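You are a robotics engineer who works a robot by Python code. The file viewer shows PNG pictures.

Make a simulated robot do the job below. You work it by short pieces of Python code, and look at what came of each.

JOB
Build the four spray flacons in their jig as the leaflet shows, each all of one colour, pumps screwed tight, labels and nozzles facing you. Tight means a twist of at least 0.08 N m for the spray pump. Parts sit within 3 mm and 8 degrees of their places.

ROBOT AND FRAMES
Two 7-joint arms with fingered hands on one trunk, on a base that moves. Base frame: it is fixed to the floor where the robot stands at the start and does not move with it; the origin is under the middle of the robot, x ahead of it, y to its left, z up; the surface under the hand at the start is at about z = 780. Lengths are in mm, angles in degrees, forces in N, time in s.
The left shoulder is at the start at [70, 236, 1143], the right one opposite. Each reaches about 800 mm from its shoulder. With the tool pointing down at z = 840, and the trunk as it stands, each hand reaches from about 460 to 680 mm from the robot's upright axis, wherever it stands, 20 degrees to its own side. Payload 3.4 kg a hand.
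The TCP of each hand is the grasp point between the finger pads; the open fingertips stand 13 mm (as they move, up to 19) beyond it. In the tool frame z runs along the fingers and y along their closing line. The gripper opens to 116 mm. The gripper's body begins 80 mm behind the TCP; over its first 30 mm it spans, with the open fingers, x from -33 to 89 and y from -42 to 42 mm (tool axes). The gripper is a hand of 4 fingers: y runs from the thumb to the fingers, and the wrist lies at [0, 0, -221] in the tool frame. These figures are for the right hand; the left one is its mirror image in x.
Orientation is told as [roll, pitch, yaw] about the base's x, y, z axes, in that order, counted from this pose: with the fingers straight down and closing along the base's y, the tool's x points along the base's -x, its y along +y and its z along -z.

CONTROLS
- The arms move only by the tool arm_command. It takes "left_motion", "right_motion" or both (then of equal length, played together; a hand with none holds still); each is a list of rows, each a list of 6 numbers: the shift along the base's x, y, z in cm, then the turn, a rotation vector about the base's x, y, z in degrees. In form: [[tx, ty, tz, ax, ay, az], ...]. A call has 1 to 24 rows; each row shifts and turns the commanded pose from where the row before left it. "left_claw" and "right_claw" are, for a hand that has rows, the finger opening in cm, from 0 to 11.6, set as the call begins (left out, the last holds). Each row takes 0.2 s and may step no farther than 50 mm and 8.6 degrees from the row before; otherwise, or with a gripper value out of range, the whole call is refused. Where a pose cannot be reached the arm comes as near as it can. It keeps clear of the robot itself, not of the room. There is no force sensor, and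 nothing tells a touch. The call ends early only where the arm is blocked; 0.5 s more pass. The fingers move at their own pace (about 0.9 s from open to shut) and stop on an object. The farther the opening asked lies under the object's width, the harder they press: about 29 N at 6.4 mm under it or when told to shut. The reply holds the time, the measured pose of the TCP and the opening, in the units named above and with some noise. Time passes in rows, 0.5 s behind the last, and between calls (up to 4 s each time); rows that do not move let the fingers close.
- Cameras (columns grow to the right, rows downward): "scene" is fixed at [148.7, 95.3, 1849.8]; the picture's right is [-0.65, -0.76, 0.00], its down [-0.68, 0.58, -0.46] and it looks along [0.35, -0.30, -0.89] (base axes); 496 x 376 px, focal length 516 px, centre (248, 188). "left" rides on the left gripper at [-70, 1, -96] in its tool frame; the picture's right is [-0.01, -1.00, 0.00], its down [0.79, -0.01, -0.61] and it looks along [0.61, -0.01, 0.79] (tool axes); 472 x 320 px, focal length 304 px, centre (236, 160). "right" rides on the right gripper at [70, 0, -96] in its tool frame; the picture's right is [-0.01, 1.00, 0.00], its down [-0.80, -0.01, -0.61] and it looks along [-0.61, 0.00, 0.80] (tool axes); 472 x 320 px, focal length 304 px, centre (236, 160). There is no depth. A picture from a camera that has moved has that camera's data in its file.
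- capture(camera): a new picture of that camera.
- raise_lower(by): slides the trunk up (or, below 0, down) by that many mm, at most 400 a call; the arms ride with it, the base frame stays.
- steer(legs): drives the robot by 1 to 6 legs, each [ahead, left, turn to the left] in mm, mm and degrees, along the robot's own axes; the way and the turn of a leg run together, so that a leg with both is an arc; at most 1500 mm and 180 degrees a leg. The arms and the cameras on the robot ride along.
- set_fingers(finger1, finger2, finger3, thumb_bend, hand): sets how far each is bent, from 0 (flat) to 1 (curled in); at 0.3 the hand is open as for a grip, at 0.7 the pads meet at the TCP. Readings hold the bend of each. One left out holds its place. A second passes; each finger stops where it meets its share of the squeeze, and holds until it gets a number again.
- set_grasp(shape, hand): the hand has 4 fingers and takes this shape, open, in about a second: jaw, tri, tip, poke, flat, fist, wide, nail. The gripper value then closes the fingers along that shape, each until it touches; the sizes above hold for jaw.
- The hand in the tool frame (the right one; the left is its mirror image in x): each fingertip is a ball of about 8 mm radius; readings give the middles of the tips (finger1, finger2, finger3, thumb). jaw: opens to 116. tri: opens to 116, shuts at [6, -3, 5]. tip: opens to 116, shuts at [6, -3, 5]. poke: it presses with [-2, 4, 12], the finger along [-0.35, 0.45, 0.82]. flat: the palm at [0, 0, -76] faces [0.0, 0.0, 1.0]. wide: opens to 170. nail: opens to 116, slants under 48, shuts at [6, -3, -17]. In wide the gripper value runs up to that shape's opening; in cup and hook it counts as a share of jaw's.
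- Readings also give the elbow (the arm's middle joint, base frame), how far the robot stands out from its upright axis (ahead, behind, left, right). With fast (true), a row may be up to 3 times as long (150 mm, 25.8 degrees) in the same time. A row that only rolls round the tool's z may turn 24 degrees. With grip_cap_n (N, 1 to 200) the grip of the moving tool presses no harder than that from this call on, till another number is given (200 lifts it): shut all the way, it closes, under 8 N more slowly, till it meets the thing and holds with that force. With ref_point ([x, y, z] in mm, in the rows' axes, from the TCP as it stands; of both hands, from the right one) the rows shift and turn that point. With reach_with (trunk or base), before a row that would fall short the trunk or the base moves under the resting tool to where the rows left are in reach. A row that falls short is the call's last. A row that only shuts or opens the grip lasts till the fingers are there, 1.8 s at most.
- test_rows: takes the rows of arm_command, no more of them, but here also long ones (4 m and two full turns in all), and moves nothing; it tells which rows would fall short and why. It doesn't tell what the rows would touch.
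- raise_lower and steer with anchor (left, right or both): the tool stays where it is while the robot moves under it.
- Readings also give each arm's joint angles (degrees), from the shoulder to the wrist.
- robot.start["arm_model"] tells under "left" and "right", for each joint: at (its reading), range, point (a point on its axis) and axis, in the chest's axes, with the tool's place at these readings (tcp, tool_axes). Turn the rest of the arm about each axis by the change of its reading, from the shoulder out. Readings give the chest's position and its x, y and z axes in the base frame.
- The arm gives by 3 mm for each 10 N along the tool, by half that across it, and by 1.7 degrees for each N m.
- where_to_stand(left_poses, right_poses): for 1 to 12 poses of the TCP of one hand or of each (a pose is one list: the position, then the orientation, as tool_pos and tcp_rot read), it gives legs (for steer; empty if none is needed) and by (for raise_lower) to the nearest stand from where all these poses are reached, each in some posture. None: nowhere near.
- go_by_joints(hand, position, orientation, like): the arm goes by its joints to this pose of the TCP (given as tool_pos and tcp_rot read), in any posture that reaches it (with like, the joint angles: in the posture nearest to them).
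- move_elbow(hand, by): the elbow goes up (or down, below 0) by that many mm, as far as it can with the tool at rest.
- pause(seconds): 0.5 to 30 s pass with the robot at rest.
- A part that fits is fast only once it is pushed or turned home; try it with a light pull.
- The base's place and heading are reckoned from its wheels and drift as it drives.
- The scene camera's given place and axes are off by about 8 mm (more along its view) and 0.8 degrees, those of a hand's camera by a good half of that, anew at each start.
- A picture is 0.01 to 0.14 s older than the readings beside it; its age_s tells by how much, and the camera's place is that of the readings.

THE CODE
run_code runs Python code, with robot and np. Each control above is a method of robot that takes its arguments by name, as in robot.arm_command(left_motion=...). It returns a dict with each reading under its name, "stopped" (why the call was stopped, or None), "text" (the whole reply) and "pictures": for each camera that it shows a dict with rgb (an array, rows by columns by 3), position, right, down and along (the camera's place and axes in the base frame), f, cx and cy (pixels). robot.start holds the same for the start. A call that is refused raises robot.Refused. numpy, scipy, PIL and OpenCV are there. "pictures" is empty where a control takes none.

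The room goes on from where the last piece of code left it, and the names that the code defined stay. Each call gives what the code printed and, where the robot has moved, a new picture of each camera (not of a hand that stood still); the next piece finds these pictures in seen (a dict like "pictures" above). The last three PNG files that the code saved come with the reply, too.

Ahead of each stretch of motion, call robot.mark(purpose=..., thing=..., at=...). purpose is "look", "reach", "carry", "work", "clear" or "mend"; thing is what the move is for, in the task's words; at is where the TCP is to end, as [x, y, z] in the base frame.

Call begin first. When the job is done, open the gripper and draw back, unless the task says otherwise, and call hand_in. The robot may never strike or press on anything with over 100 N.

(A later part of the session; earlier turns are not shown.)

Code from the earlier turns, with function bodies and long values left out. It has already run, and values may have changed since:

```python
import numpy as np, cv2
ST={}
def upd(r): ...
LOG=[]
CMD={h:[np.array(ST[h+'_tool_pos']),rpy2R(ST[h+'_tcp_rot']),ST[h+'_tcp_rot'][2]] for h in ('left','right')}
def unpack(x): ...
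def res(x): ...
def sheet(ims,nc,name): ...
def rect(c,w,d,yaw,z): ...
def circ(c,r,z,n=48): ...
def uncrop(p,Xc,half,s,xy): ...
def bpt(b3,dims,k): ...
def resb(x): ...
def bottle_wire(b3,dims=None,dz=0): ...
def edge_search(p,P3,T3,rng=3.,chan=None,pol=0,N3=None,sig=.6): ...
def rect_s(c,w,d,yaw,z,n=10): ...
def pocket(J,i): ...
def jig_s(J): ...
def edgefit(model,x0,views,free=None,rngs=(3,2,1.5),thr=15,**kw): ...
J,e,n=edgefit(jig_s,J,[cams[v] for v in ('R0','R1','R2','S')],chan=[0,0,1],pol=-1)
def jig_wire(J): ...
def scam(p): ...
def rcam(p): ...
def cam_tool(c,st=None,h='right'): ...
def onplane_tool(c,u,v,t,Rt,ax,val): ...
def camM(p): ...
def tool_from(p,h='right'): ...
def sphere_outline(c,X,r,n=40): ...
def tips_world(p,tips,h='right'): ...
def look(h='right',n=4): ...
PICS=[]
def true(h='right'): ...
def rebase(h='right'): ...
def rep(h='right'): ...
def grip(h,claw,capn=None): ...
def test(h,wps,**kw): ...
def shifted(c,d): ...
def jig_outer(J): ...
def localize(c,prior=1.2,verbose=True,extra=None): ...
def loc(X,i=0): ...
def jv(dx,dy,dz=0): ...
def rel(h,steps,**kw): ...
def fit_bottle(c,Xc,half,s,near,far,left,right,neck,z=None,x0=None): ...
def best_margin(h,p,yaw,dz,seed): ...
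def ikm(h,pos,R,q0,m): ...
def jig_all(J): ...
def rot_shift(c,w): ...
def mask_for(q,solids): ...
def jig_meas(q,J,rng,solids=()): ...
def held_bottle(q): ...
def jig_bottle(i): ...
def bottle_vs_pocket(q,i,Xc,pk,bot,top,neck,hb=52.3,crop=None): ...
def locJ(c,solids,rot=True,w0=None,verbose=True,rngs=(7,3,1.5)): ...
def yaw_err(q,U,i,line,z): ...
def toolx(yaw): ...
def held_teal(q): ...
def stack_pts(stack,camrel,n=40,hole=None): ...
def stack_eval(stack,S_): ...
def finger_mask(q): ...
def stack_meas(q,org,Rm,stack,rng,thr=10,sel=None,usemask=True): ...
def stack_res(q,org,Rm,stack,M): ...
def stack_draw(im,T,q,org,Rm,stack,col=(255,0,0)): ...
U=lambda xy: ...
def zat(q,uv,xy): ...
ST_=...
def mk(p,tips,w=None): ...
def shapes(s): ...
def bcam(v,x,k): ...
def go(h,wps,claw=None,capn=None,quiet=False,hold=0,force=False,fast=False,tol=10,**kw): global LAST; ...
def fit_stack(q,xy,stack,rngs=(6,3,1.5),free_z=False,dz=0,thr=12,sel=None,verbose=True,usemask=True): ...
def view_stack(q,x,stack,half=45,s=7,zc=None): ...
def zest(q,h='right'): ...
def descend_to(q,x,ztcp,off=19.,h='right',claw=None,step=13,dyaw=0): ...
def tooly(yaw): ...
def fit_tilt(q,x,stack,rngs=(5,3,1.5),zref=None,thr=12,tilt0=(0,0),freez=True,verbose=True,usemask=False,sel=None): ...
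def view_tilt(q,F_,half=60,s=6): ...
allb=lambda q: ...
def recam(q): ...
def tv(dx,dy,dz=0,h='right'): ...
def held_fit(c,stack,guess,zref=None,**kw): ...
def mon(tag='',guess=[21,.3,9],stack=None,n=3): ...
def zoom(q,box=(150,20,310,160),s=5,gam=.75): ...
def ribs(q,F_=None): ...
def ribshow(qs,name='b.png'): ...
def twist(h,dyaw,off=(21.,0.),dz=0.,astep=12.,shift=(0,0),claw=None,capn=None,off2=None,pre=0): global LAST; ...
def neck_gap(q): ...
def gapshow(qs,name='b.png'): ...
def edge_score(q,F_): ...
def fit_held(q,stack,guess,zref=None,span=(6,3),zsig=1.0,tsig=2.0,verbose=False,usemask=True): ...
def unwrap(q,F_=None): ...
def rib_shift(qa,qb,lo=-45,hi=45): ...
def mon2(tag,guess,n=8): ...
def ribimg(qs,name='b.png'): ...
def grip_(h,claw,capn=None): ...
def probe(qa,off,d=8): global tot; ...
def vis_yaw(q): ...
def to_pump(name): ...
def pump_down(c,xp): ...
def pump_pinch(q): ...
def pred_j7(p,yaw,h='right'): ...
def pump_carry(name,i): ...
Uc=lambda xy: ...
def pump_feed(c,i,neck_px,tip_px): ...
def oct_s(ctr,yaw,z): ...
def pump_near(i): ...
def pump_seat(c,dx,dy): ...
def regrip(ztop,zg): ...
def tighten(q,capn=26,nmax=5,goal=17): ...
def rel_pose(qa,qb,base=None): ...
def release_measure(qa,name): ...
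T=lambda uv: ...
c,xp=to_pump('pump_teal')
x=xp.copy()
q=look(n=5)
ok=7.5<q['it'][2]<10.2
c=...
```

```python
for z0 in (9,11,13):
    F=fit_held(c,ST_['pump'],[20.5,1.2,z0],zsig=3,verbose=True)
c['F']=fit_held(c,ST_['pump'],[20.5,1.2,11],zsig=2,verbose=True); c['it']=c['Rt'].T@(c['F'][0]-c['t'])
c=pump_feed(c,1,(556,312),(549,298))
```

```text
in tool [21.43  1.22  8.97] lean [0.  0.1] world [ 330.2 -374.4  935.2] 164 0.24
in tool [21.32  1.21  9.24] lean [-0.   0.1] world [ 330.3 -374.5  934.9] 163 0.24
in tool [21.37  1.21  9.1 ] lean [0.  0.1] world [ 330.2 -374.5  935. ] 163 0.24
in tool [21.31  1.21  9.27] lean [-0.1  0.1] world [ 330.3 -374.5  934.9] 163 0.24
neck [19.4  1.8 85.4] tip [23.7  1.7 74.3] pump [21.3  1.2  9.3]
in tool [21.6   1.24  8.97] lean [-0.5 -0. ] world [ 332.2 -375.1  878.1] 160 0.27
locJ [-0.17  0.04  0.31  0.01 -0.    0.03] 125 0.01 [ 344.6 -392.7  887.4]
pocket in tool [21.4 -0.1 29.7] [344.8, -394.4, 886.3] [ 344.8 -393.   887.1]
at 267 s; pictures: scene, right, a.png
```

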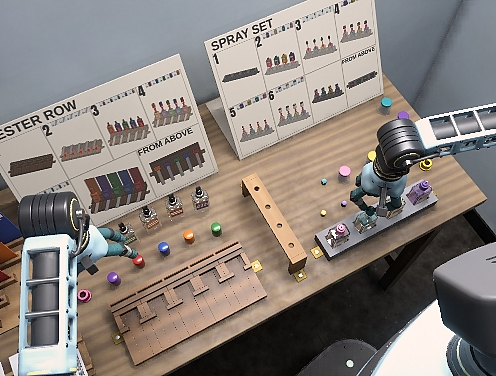

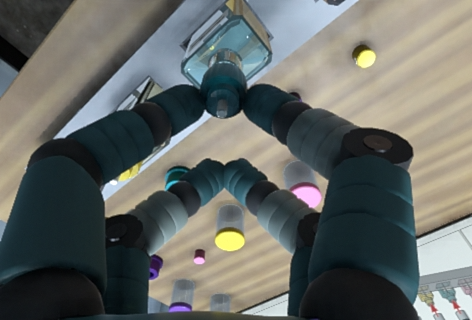

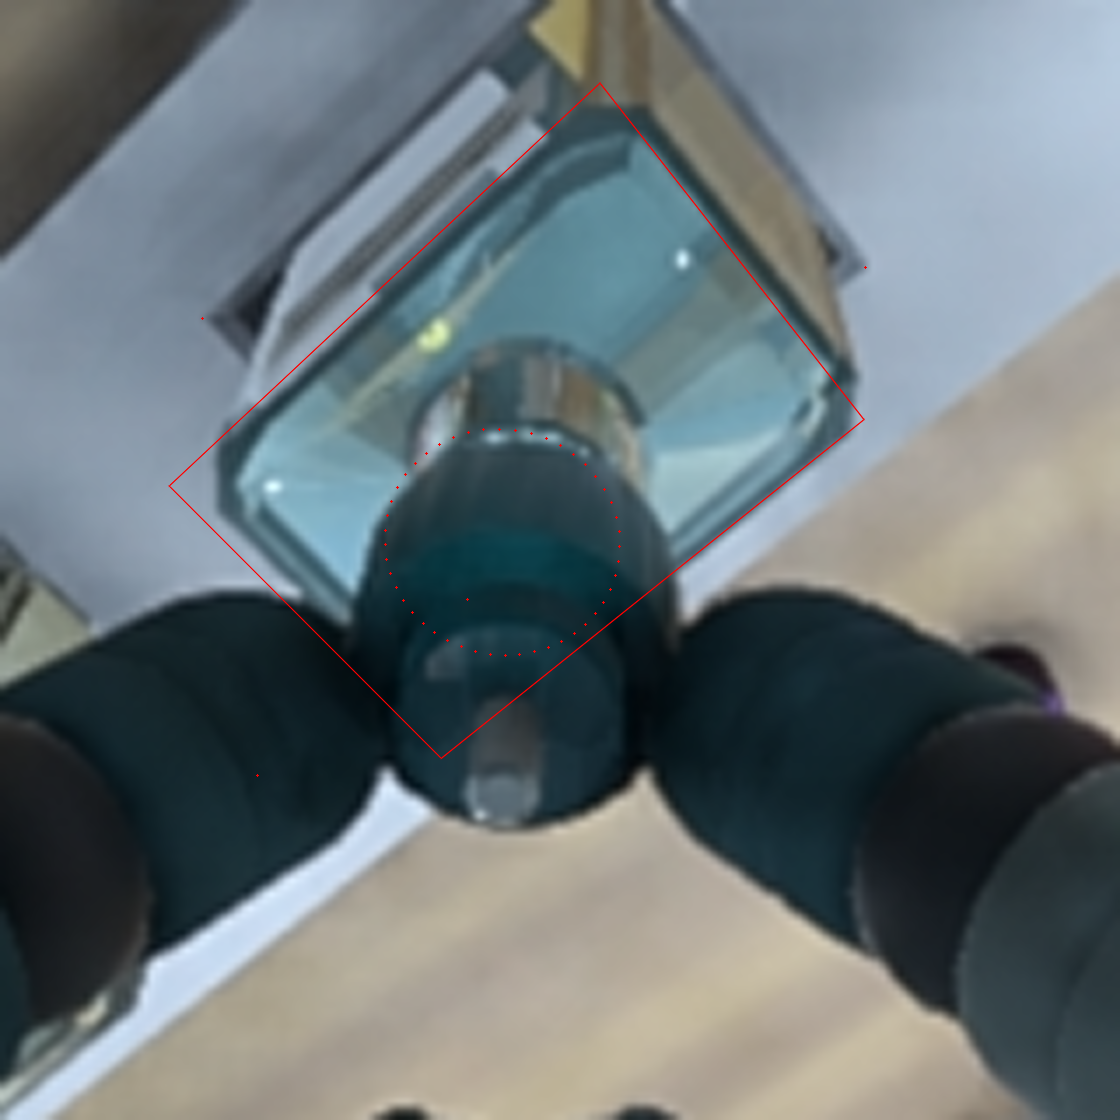

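```python
q=pump_seat(c,.2,-.3); print(ST['right_joint angles'])
zt=(q['ql']['t']+q['ql']['Rt']@q['it'])[2]
ims=[cv2.resize(q['rgb'][0:160,150:310],None,fx=5,fy=5,interpolation=cv2.INTER_CUBIC)]
if 862.5<zt<866.5:
    robot.mark(purpose='work',thing='teal spray pump',at=[float(v) for v in CMD['right'][0]+[0,0,-5]])
    tot=0; d=163-ST['right_joint angles'][6]; twist('right',-d,off=q['it'][:2]-[.5,.2],dz=-1.5,astep=17); tot+=d
    q=mon2('stroke1',[21.4,1,6.5],5); print(tot,ST['right_joint angles'])
    ims.append(cv2.resize(q['rgb'][0:160,150:310],None,fx=5,fy=5,interpolation=cv2.INTER_CUBIC))
    zt=(q['ql']['t']+q['ql']['Rt']@q['it'])[2]
    if 861<zt<865.5: q2=regrip(863.3,5)
sheet(ims,2,'a.png')
```

```text
seated cmd z 869.9 read 872.5 cam 872.5 loc 873.0 in tool [20.71  0.75  7.53] lean [-0.7  0.2] world [ 331.4 -376.   865.5] yaw err -0.24 14.7 -14.1
[64.0, 72.9, -80.9, 133.2, -106.5, 83.5, -158.0]
stroke1 cmd z 868.4 read 870.6 cam 869.3 loc 869.6 in tool [22.09  0.63  7.54] lean [0.7 0.7] world [ 329.8 -375.8  862.1] yaw err 0.08 14.7 -12.7
321.0 [51.5, 68.4, -66.8, 131.8, -108.7, 88.9, 162.7]
open cmd z 868.4 read 870.1 cam 869.2 loc 868.5 in tool [19.27  0.27  5.07] lean [-1.2  0.3] world [ 332.3 -376.5  863.4] yaw err -0.02 22.1 -21.8
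back cmd z 868.4 read 869.8 cam 867.8 loc 868.9 in tool [19.22 -0.29  4.73] lean [-1.8 -0.2] world [ 331.7 -377.   864.2] yaw err -0.34 22.1 -22.2
at 279 s; pictures: scene, right, a.png
```

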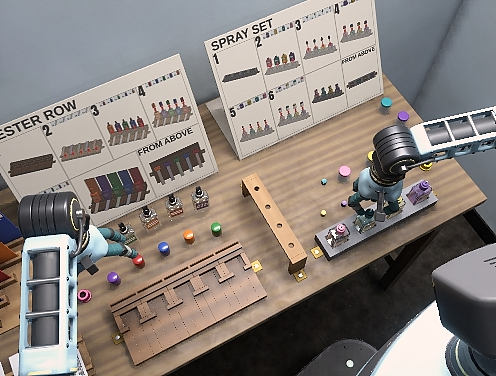

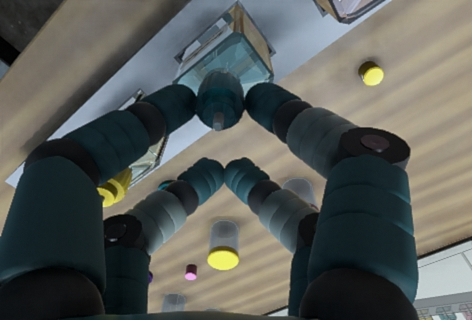

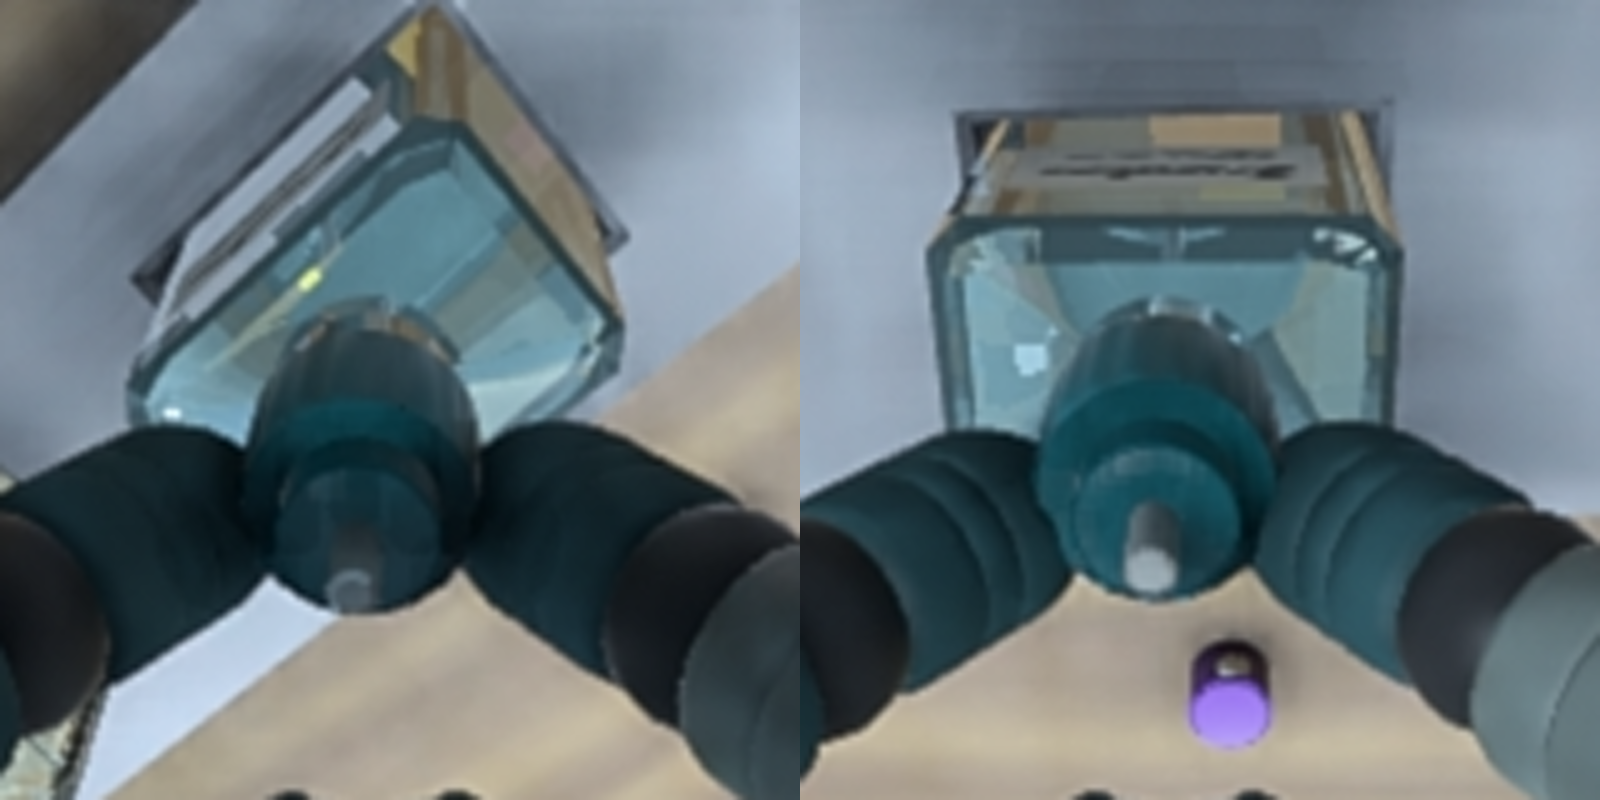

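```python
d=163-ST['right_joint angles'][6]; twist('right',-d,off=(18.7,.3),dz=-2.6,astep=17,pre=1); tot+=d
q=mon2('stroke2',[18.7,.3,5],5); print(tot,ST['right_joint angles'])
ims=[cv2.resize(q['rgb'][0:160,150:310],None,fx=5,fy=5,interpolation=cv2.INTER_CUBIC)]
zt=(q['ql']['t']+q['ql']['Rt']@q['it'])[2]
if 859.5<zt<863:
    q2=regrip(861.0,4)
    d=870-tot; twist('right',-d,off=(18.7,.3),dz=-1.7,astep=17,pre=1); tot+=d
    q=mon2('stroke3',[18.7,.3,5],10); print(tot,ST['right_joint angles'])
    for k in range(4):
        q,rs=probe(q,(18.7,.3))
        if rs[0]>3: break
    ims.append(cv2.resize(q['rgb'][0:160,150:310],None,fx=5,fy=5,interpolation=cv2.INTER_CUBIC))
sheet(ims,2,'a.png')
```

```text
stroke2 cmd z 865.8 read 865.7 cam 867.2 loc 865.6 in tool [18.79 -0.29  4.99] lean [-1.3 -0.3] world [ 332.2 -377.6  860.7] yaw err -0.27 14.2 -14.1
643.3 [49.8, 68.0, -66.1, 131.5, -109.8, 88.9, 162.4]
open cmd z 865.8 read 865.9 cam 867.4 loc 867.1 in tool [19.41  0.67  4.83] lean [-0.7  0.1] world [ 330.9 -377.2  862.3] yaw err -0.16 21.5 -22.0
back cmd z 864.9 read 865.2 cam 865.5 loc 865.6 in tool [18.22  0.39  5.  ] lean [-1.5 -0.2] world [ 331.7 -376.4  860.7] yaw err -0.06 21.5 -22.0
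stroke3 cmd z 863.2 read 864.1 cam 863.3 loc 863.9 in tool [18.51 -0.31  4.59] lean [ 0.3 -0.4] world [ 331.8 -376.6  859.4] yaw err -0.06 13.9 -15.8
870.0 [55.5, 65.7, -73.9, 134.6, -110.9, 88.6, 73.1]
878.0 cmd z 863.2 read 863.9 cam 863.2 loc 863.4 in tool [18.55 -0.3   4.35] lean [ 0.  -0.3] world [ 332.1 -375.3  859.1] yaw err 0.0 13.9 -15.8
   ribs (np.float64(-0.5), np.float64(0.96), np.float64(0.93)) j7 80.6
886.0 cmd z 863.1 read 863.2 cam 863.9 loc 863.7 in tool [18.57 -0.33  4.51] lean [ 0.  -0.9] world [ 332.4 -376.1  859.3] yaw err 0.1 13.9 -15.8
   ribs (np.float64(2.25), np.float64(0.96), np.float64(0.64)) j7 87.8
894.0 cmd z 863.1 read 863.7 cam 864.9 loc 863.9 in tool [18.9  -0.15  4.59] lean [-0.1 -0.6] world [ 331.8 -377.   859.4] yaw err 0.11 15.3 -14.8
   ribs (np.float64(5.5), np.float64(0.96), np.float64(-0.41)) j7 95.1
at 296 s; pictures: scene, right, a.png
```

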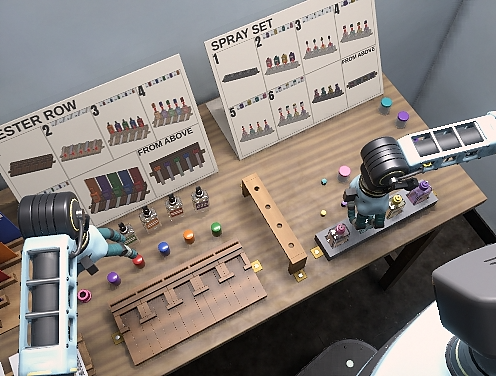

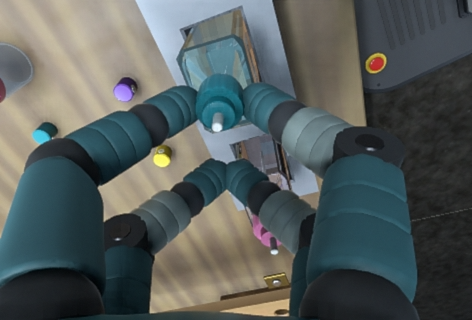

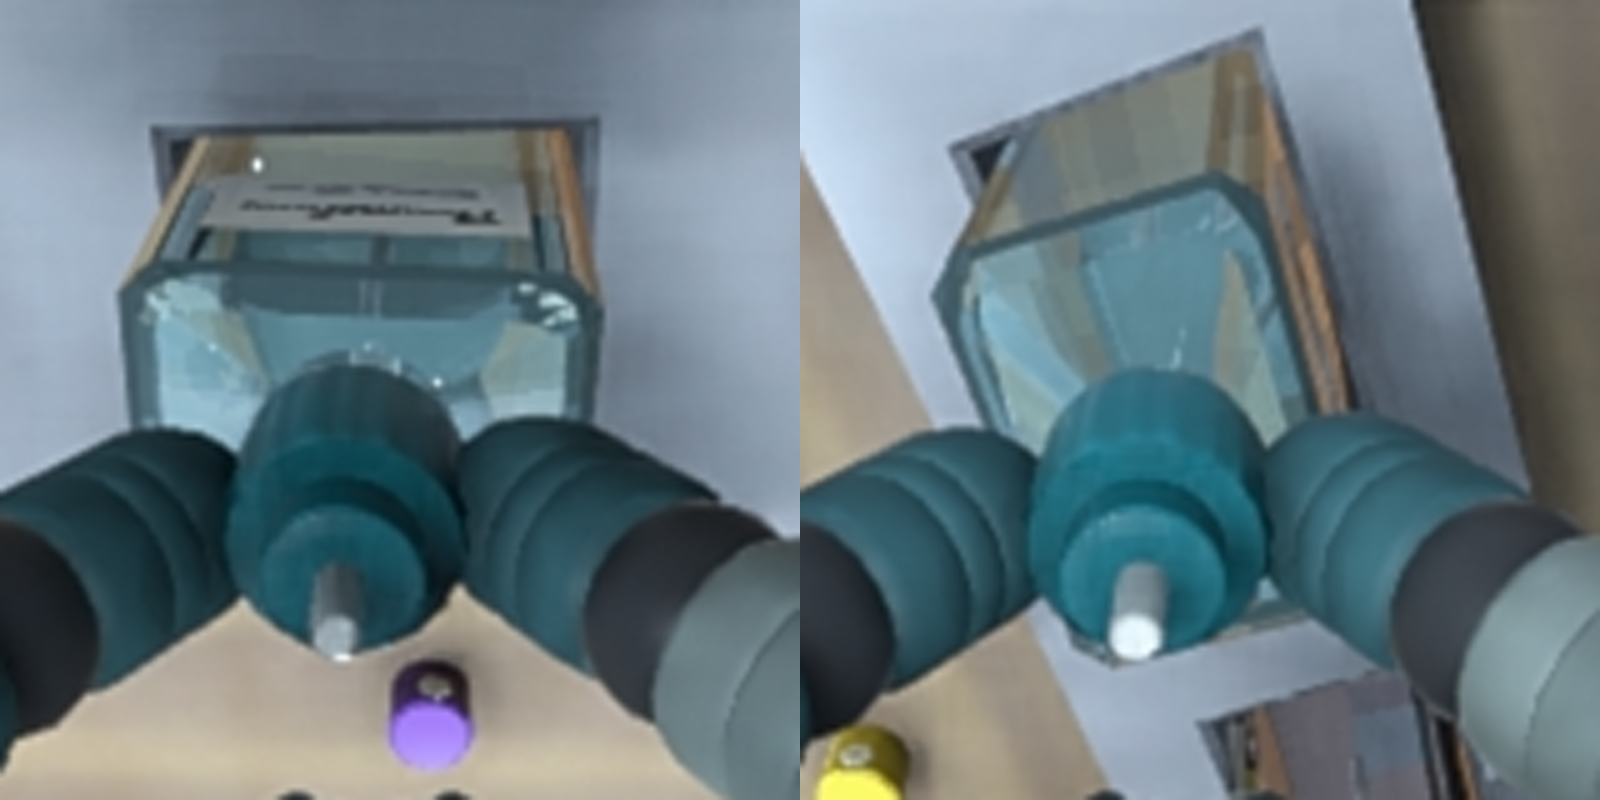

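```python
upd(robot.arm_command(right_motion=[[0.]*6]*3,right_claw=0,grip_cap_n=200))
qs=mon2('squeezed',q['it'],10); print(rib_shift(q,qs)); q=qs; net=0; slips=0
for k in range(6):
    if abs(q['it'][0]-18.7)>2.4: print('off centre'); break
    q,rs=probe(q,(18.7,.3)); net+=8-rs[0]; slips=slips+1 if rs[0]>5 else 0
    if slips>=2 or net>27: break
print('net',net)
sheet([cv2.resize(q['rgb'][0:160,150:310],None,fx=5,fy=5,interpolation=cv2.INTER_CUBIC)],1,'a.png')
if net>15: qb=release_measure(q,'teal')
```

```text
squeezed cmd z 863.1 read 863.6 cam 863.0 loc 863.7 in tool [18.73  0.32  4.92] lean [0.  0.3] world [ 331.3 -376.3  858.8] yaw err 0.31 15.3 -12.9
(np.float64(-2.75), np.float64(0.95), np.float64(0.51))
902.0 cmd z 863.0 read 863.6 cam 863.5 loc 863.9 in tool [15.58  0.77  4.8 ] lean [-1.7  1.3] world [ 332.1 -373.2  859.2] yaw err 0.03 16.2 -12.9
   ribs (np.float64(3.0), np.float64(0.84), np.float64(0.41)) j7 102.6
off centre
net 5.0
at 298 s; pictures: scene, right, a.png
```

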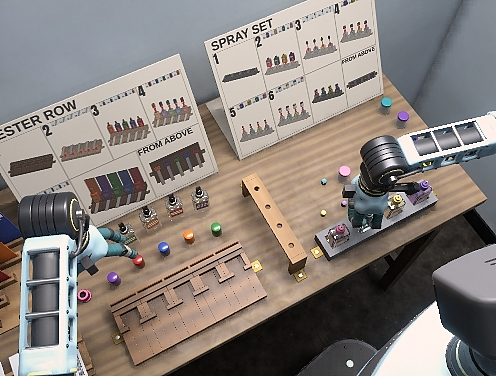

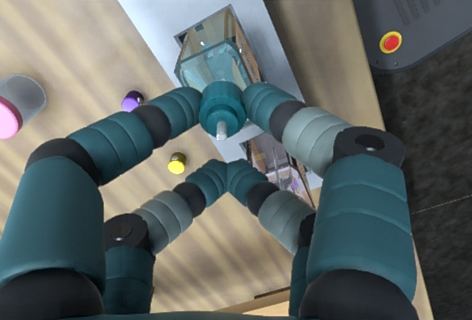

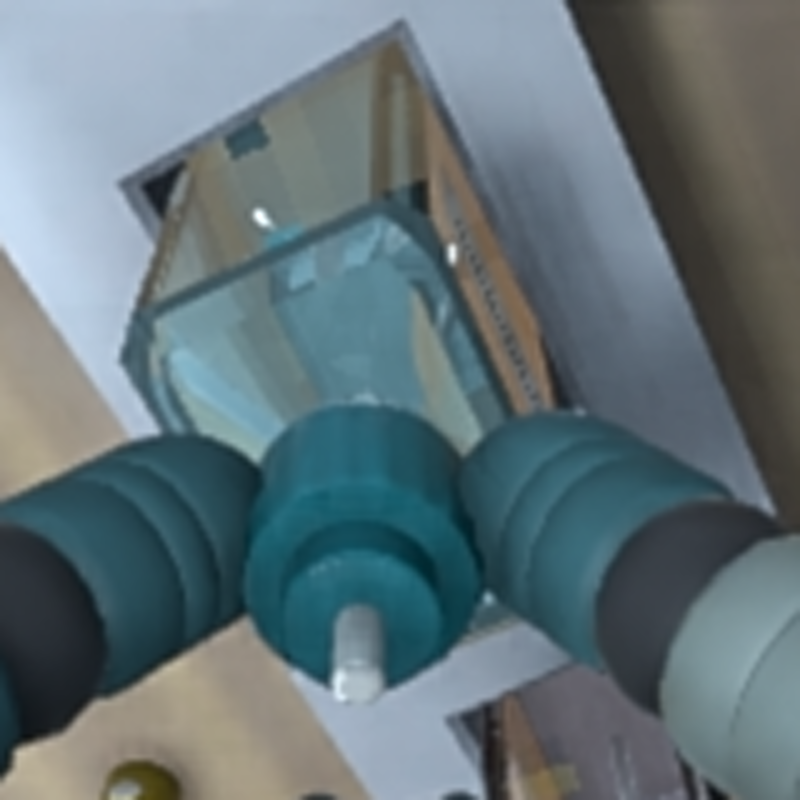

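```python
qa=q
twist('right',-8,off=(15.7,.8),off2=(17.2,.8),dz=0,astep=8.3); tot+=8
q=mon2(str(tot),qa['it'],10); rs=rib_shift(qa,q); print(rs); net+=8-rs[0]
for k in range(3):
    if abs(q['it'][0]-18.7)>3.3: print('off centre'); break
    q,rs=probe(q,(17.2,.8)); net+=8-rs[0]
    if rs[0]>5 or net>27: break
print('net',net,'j7',ST['right_joint angles'][6])
sheet([cv2.resize(q['rgb'][0:160,150:310],None,fx=5,fy=5,interpolation=cv2.INTER_CUBIC)],1,'a.png')
```

```text
910.0 cmd z 863.0 read 864.2 cam 863.7 loc 863.8 in tool [13.34  0.44  3.8 ] lean [-3.3  1.6] world [ 333.7 -371.   860. ] yaw err 0.61 14.8 -12.8
(np.float64(2.5), np.float64(0.76), np.float64(0.4))
off centre
net 10.5 j7 109.3
at 299 s; pictures: scene, right, a.png
```

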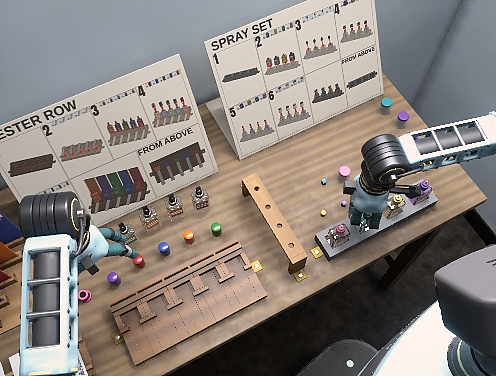

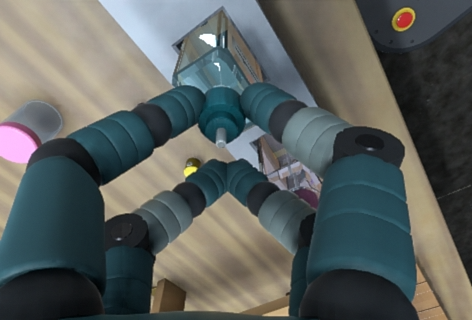

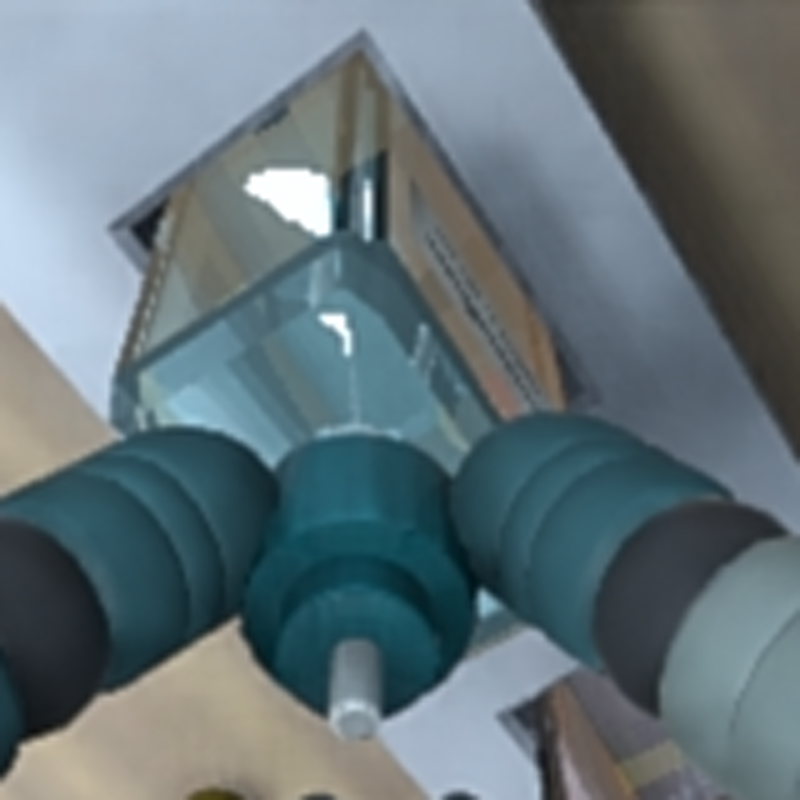

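```python
qt=q
qb=release_measure(q,'teal')
sheet([cv2.resize(qb['rgb'][0:160,150:310],None,fx=5,fy=5,interpolation=cv2.INTER_CUBIC)],1,'a.png')
```

```text
open cmd z 863.0 read 863.9 cam 864.2 loc 863.4 in tool [20.4  -0.2   4.15] lean [-0.7  0. ] world [ 331.2 -376.2  859.3] yaw err -0.06 23.2 -22.1
[0.8, 0.3, 44.7] [0.1, 0.2, 43.9]
[-2.39 -0.89  0.4 ] [-0.066 -0.716 -0.524] torque ~ 0.308 with side force 0.415
at 300 s; pictures: scene, right, a.png
```

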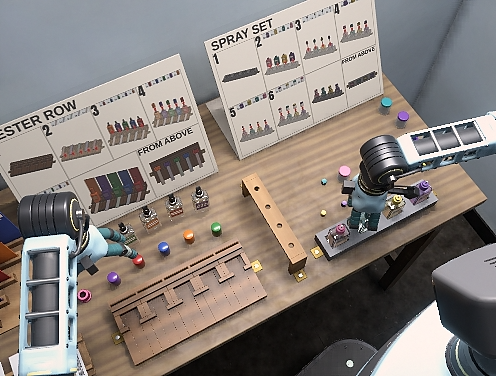

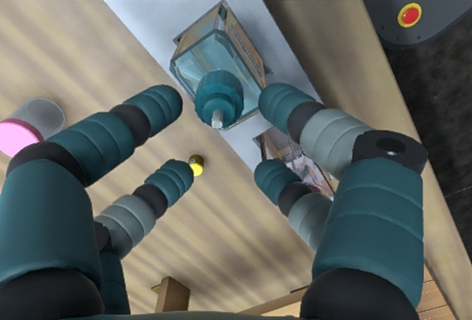

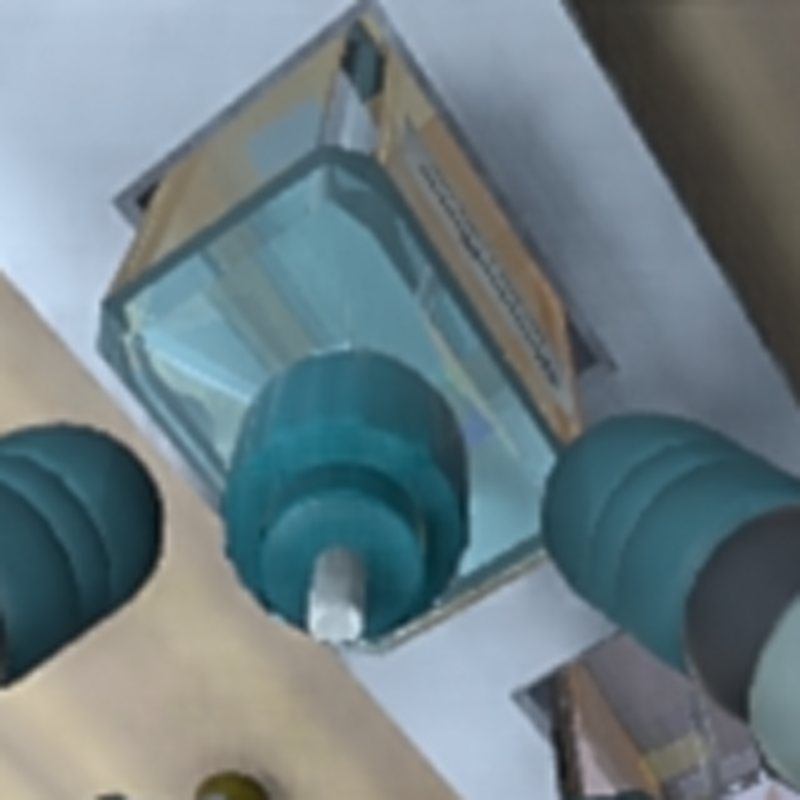

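```python
print(ST['right_joint angles'],[l[3]['right_joint angles'] for l in LOG[-1:]])
robot.mark(purpose='work',thing='teal spray pump',at=[float(v) for v in CMD['right'][0]])
e=qb['it'][:2]-[18.9,.3]
rel('right',[(tv(e[0],e[1],0),0,5)],quiet=True,claw=0,capn=200)
upd(robot.arm_command(right_motion=[[0.]*6]*3))
q=mon2('squeezed',[18.8,.5,4.5],10); net2=0
for k in range(3):
    if abs(q['it'][0]-18.7)>2.3: print('off centre'); break
    q,rs=probe(q,(18.8,.5)); net2+=8-rs[0]
    if rs[0]>5: break
print('net',net2,ST['right_joint angles'])
sheet([cv2.resize(q['rgb'][0:160,150:310],None,fx=5,fy=5,interpolation=cv2.INTER_CUBIC)],1,'a.png')
qb=release_measure(q,'teal'); print(ST['right_joint angles'])
```

```text
[52.7, 64.9, -69.9, 132.0, -110.7, 89.5, 110.5] [[52.7, 65.2, -69.8, 131.7, -109.8, 89.3, 109.3]]
squeezed cmd z 863.0 read 863.4 cam 864.6 loc 863.5 in tool [22.46  0.28  5.83] lean [ 1.3 -0.4] world [ 330.1 -377.5  857.7] yaw err 0.04 14.7 -12.6
off centre
net 0 [52.6, 65.2, -69.9, 132.2, -110.8, 89.3, 110.2]
open cmd z 863.0 read 863.5 cam 864.0 loc 863.0 in tool [19.2   1.01  3.56] lean [-0.9  0. ] world [ 331.  -375.7  859.5] yaw err -0.19 21.5 -23.7
[0.0, -0.1, 44.2] [0.1, 0.1, 44.0]
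[ 0.88 -0.04  0.42] [-0.009  0.151 -0.26 ] torque ~ 0.153 with side force 0.157
[52.6, 65.2, -69.9, 132.0, -110.7, 89.3, 110.3]
at 303 s; pictures: scene, a.png
```

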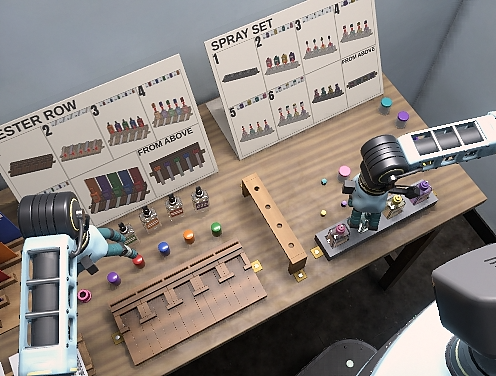

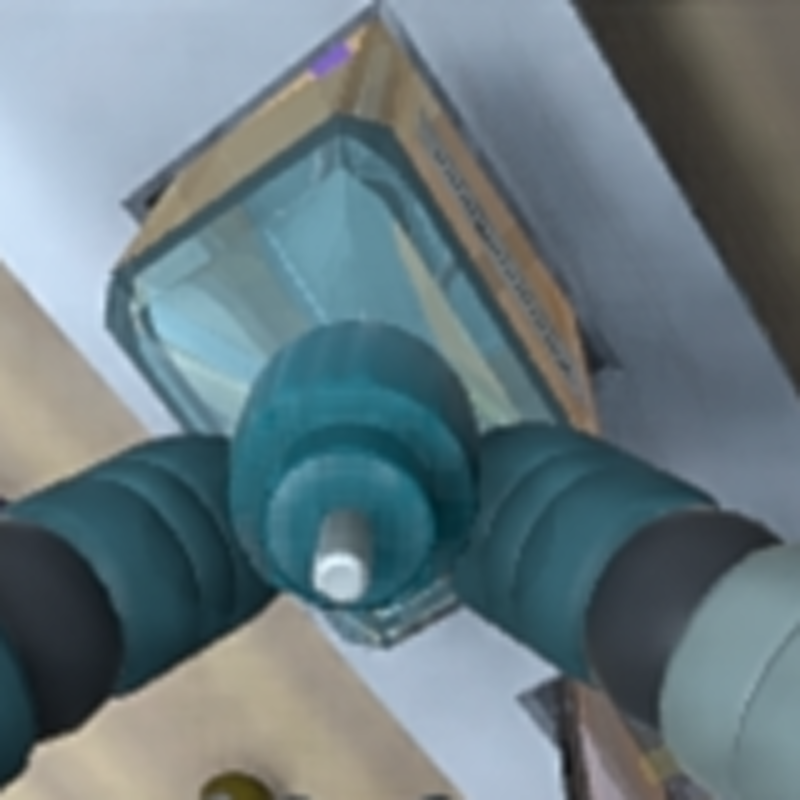

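```python
robot.mark(purpose='work',thing='teal spray pump',at=[float(v) for v in CMD['right'][0]])
e=qb['it'][:2]-[18.3,.4]
rel('right',[(tv(e[0],e[1],0),0,5)],quiet=True,claw=0,capn=22)
upd(robot.arm_command(right_motion=[[0.]*6]*2))
q=mon2('squeezed',[18.3,.5,4.0],10); net2=0
for k in range(3):
    if abs(q['it'][0]-18.7)>4: print('off centre'); break
    q,rs=probe(q,(18.4,.5)); net2+=8-rs[0]
    if rs[0]>6 or net2>13: break
print('net',net2,ST['right_joint angles'])
sheet([cv2.resize(q['rgb'][0:160,150:310],None,fx=5,fy=5,interpolation=cv2.INTER_CUBIC)],1,'a.png')
qb=release_measure(q,'teal'); print(ST['right_joint angles'])
```

```text
squeezed cmd z 863.0 read 863.0 cam 862.8 loc 863.1 in tool [17.72  1.98  4.08] lean [-0.6  1.3] world [ 330.3 -374.1  859.1] yaw err -0.11 15.9 -11.6
918.0 cmd z 863.0 read 862.6 cam 862.9 loc 863.0 in tool [17.45  2.02  4.09] lean [-1.3  1.4] world [ 330.7 -373.   859. ] yaw err -0.16 15.9 -11.6
   ribs (np.float64(4.25), np.float64(0.86), np.float64(0.1)) j7 118.0
926.0 cmd z 862.9 read 864.9 cam 862.2 loc 863.4 in tool [17.42  2.03  3.95] lean [-1.5  0.8] world [ 331.6 -374.3  859.5] yaw err 0.03 15.9 -12.3
   ribs (np.float64(6.75), np.float64(0.9), np.float64(-0.5)) j7 125.0
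net 5.0 [51.3, 65.6, -68.4, 131.7, -110.7, 89.6, 125.0]
open cmd z 862.9 read 863.7 cam 862.9 loc 863.1 in tool [17.75  0.73  3.59] lean [-0.7 -0.2] world [ 331.4 -375.8  859.6] yaw err -0.05 23.5 -22.3
[0.0, 0.2, 28.2] [-0.1, 0.2, 28.1]
[0.45 0.17 0.3 ] [-0.044 -0.034 -0.208] torque ~ 0.122 with side force 0.102
[51.3, 65.7, -68.4, 131.8, -110.9, 89.6, 125.3]
at 308 s; pictures: scene, right, a.png
```

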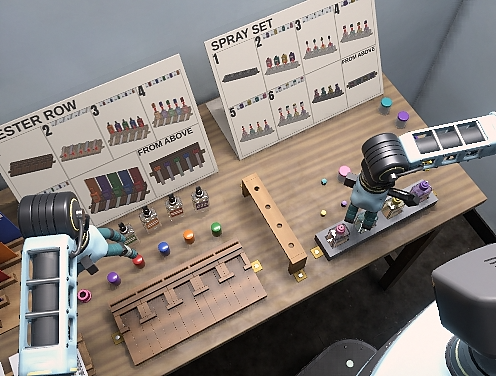

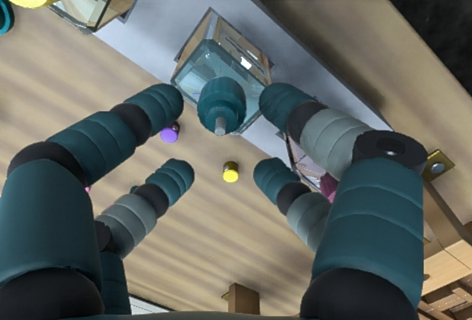

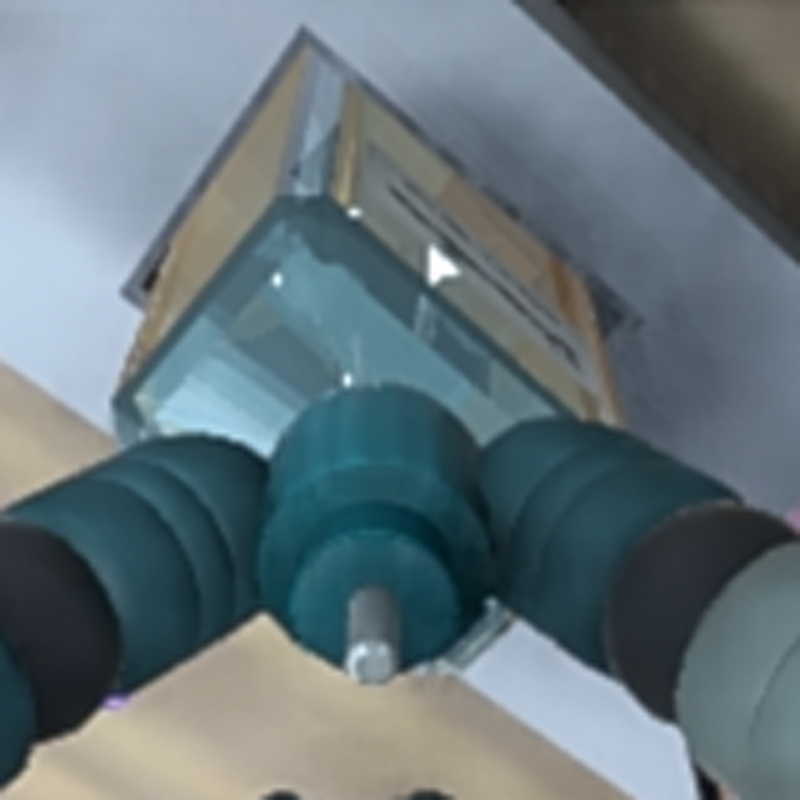

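```python
p=CMD['right'][0]; yw=62.; tg=pocket(J,0)-18.4*toolx(yw)
robot.mark(purpose='reach',thing='pink spray pump',at=[*map(float,tg),863.5])
go('right',[(p[0],p[1],898,CMD['right'][2],25),(tg[0],tg[1],898,yw,35),(tg[0],tg[1],882,yw,12)],rad=8,quiet=True)
q=mon2('over',[18.4,0,22.5],5)
e=q['it'][:2]-[18.3,.6]
rel('right',[(tv(e[0],e[1],-4),0,8),(tv(0,0,863.5-q['ql']['t'][2]+4),0,10)],rad=2,quiet=True)
q=mon2('down',[18.3,.5,4],5); print(ST['right_joint angles'])
```

```text
over cmd z 882.0 read 883.5 cam 881.6 loc 881.9 in tool [18.58 -2.15 22.57] lean [-0.4 -0.2] world [ 346.4 -301.2  859.4] yaw err -0.11 23.1 -22.3
down cmd z 863.6 read 865.0 cam 864.0 loc 864.4 in tool [18.23  1.03  4.74] lean [-0.2 -0.2] world [ 345.9 -303.8  859.7] yaw err -0.07 23.1 -22.3
[55.0, 48.2, -73.6, 126.1, -114.7, 94.8, 101.9]
at 311 s; pictures: scene, right
```

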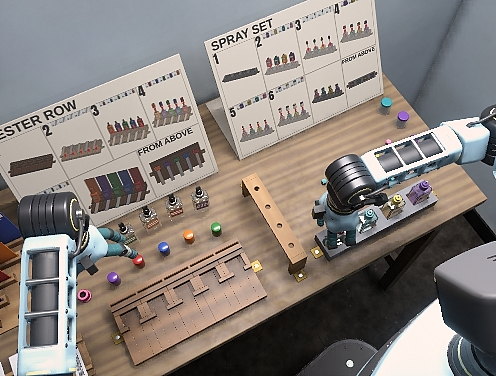

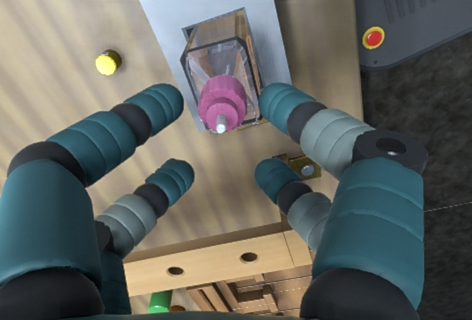

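```python
robot.mark(purpose='work',thing='pink spray pump',at=[float(v) for v in CMD['right'][0]])
grip_('right',0,23); upd(robot.arm_command(right_motion=[[0.]*6]*2))
q=mon2('squeezed',[18.3,1.0,4.5],10); net2=0
for k in range(4):
    if abs(q['it'][0]-18.7)>4: print('off centre'); break
    q,rs=probe(q,(18.3,1.0)); net2+=8-rs[0]
    if rs[0]>6 or net2>16: break
print('net',net2,ST['right_joint angles'])
sheet([cv2.resize(q['rgb'][0:160,150:310],None,fx=5,fy=5,interpolation=cv2.INTER_CUBIC)],1,'a.png')
qb=release_measure(q,'pink'); print(ST['right_joint angles'])
```

```text
squeezed cmd z 863.6 read 864.7 cam 863.7 loc 864.1 in tool [17.89  0.82  4.57] lean [-0.6  0.1] world [ 346.1 -303.6  859.6] yaw err -0.08 15.0 -12.7
934.0 cmd z 863.5 read 863.5 cam 864.4 loc 864.0 in tool [17.58  0.88  4.64] lean [-0.2  0. ] world [ 346.  -303.8  859.4] yaw err 0.06 15.0 -12.8
   ribs (np.float64(6.75), np.float64(0.95), np.float64(-0.48)) j7 108.8
net 1.25 [54.1, 48.3, -72.6, 125.8, -114.9, 95.0, 108.8]
open cmd z 863.5 read 863.8 cam 864.8 loc 864.2 in tool [17.78  0.95  4.36] lean [-0.1 -0.1] world [ 345.7 -304.   859.9] yaw err -0.08 22.3 -22.7
[0.1, 0.3, 54.0] [-0.1, 0.2, 53.8]
[ 0.21  0.14 -0.15] [ 0.017 -0.108 -0.1  ] torque ~ 0.059 with side force 0.042
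[54.1, 48.3, -72.5, 125.9, -114.9, 95.1, 109.1]
at 315 s; pictures: scene, right, a.png
```

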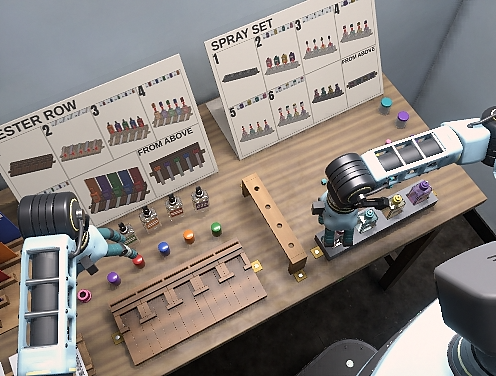

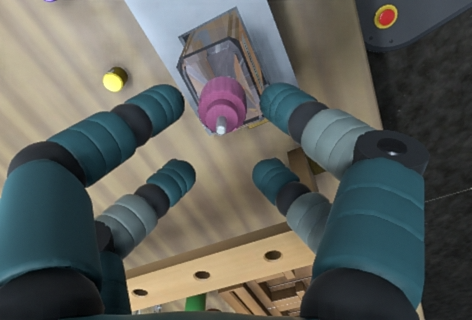

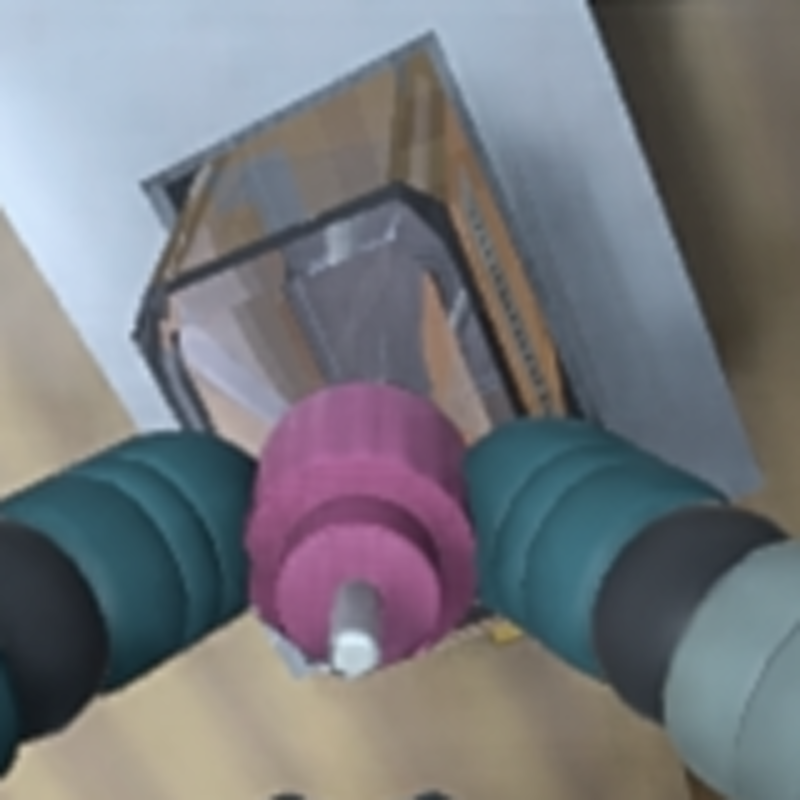

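```python
robot.mark(purpose='work',thing='pink spray pump',at=[float(v) for v in CMD['right'][0]])
grip_('right',0,25); upd(robot.arm_command(right_motion=[[0.]*6]*2))
q=mon2('squeezed',[18.,1.0,4.5],10); net2=0; QS=[q]
for k in range(5):
    if abs(q['it'][0]-18.5)>3.5: print('off centre'); break
    q,rs=probe(q,(18.2,1.0)); net2+=8-rs[0]; QS.append(q)
    if net2>14: break
print('net',net2,ST['right_joint angles'])
sheet([cv2.resize(z_['rgb'][50:140,170:280],None,fx=5,fy=5,interpolation=cv2.INTER_CUBIC) for z_ in QS],3,'a.png')
qb=release_measure(q,'pink'); print(ST['right_joint angles']); print('ribs on release',rib_shift(q,qb)); QS.append(qb); ribimg(QS)
```

```text
squeezed cmd z 863.5 read 863.5 cam 864.4 loc 863.9 in tool [17.03  0.86  4.43] lean [-0.6  0.3] world [ 346.  -303.3  859.5] yaw err -0.04 14.9 -13.3
942.0 cmd z 863.5 read 864.3 cam 863.1 loc 863.7 in tool [15.71  0.82  3.67] lean [-1.8  0.1] world [ 346.8 -304.4  860.1] yaw err 0.06 14.9 -13.4
   ribs (np.float64(8.5), np.float64(0.74), np.float64(-0.5)) j7 116.1
950.0 cmd z 863.4 read 863.7 cam 864.3 loc 863.9 in tool [14.59  1.    3.65] lean [-2.8  0.3] world [ 347.8 -303.9  860.4] yaw err 0.11 13.6 -12.8
   ribs (np.float64(6.75), np.float64(0.56), np.float64(-0.11)) j7 123.2
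off centre
net 0.75 [52.4, 48.2, -70.4, 125.0, -115.0, 95.8, 123.2]
open cmd z 863.4 read 862.7 cam 864.3 loc 863.9 in tool [18.88  1.03  3.3 ] lean [-0.2  0.2] world [ 345.2 -305.6  860.7] yaw err -0.11 22.4 -21.6
[0.3, 0.4, 38.0] [0.1, 0.4, 37.8]
[-0.61 -0.31  0.4 ] [-0.021 -0.063 -0.108] torque ~ 0.063 with side force 0.101
[52.4, 48.2, -70.4, 125.0, -115.2, 95.8, 123.4]
ribs on release (np.float64(-0.25), np.float64(0.8), np.float64(0.8))
at 320 s; pictures: scene, right, a.png, b.png
```

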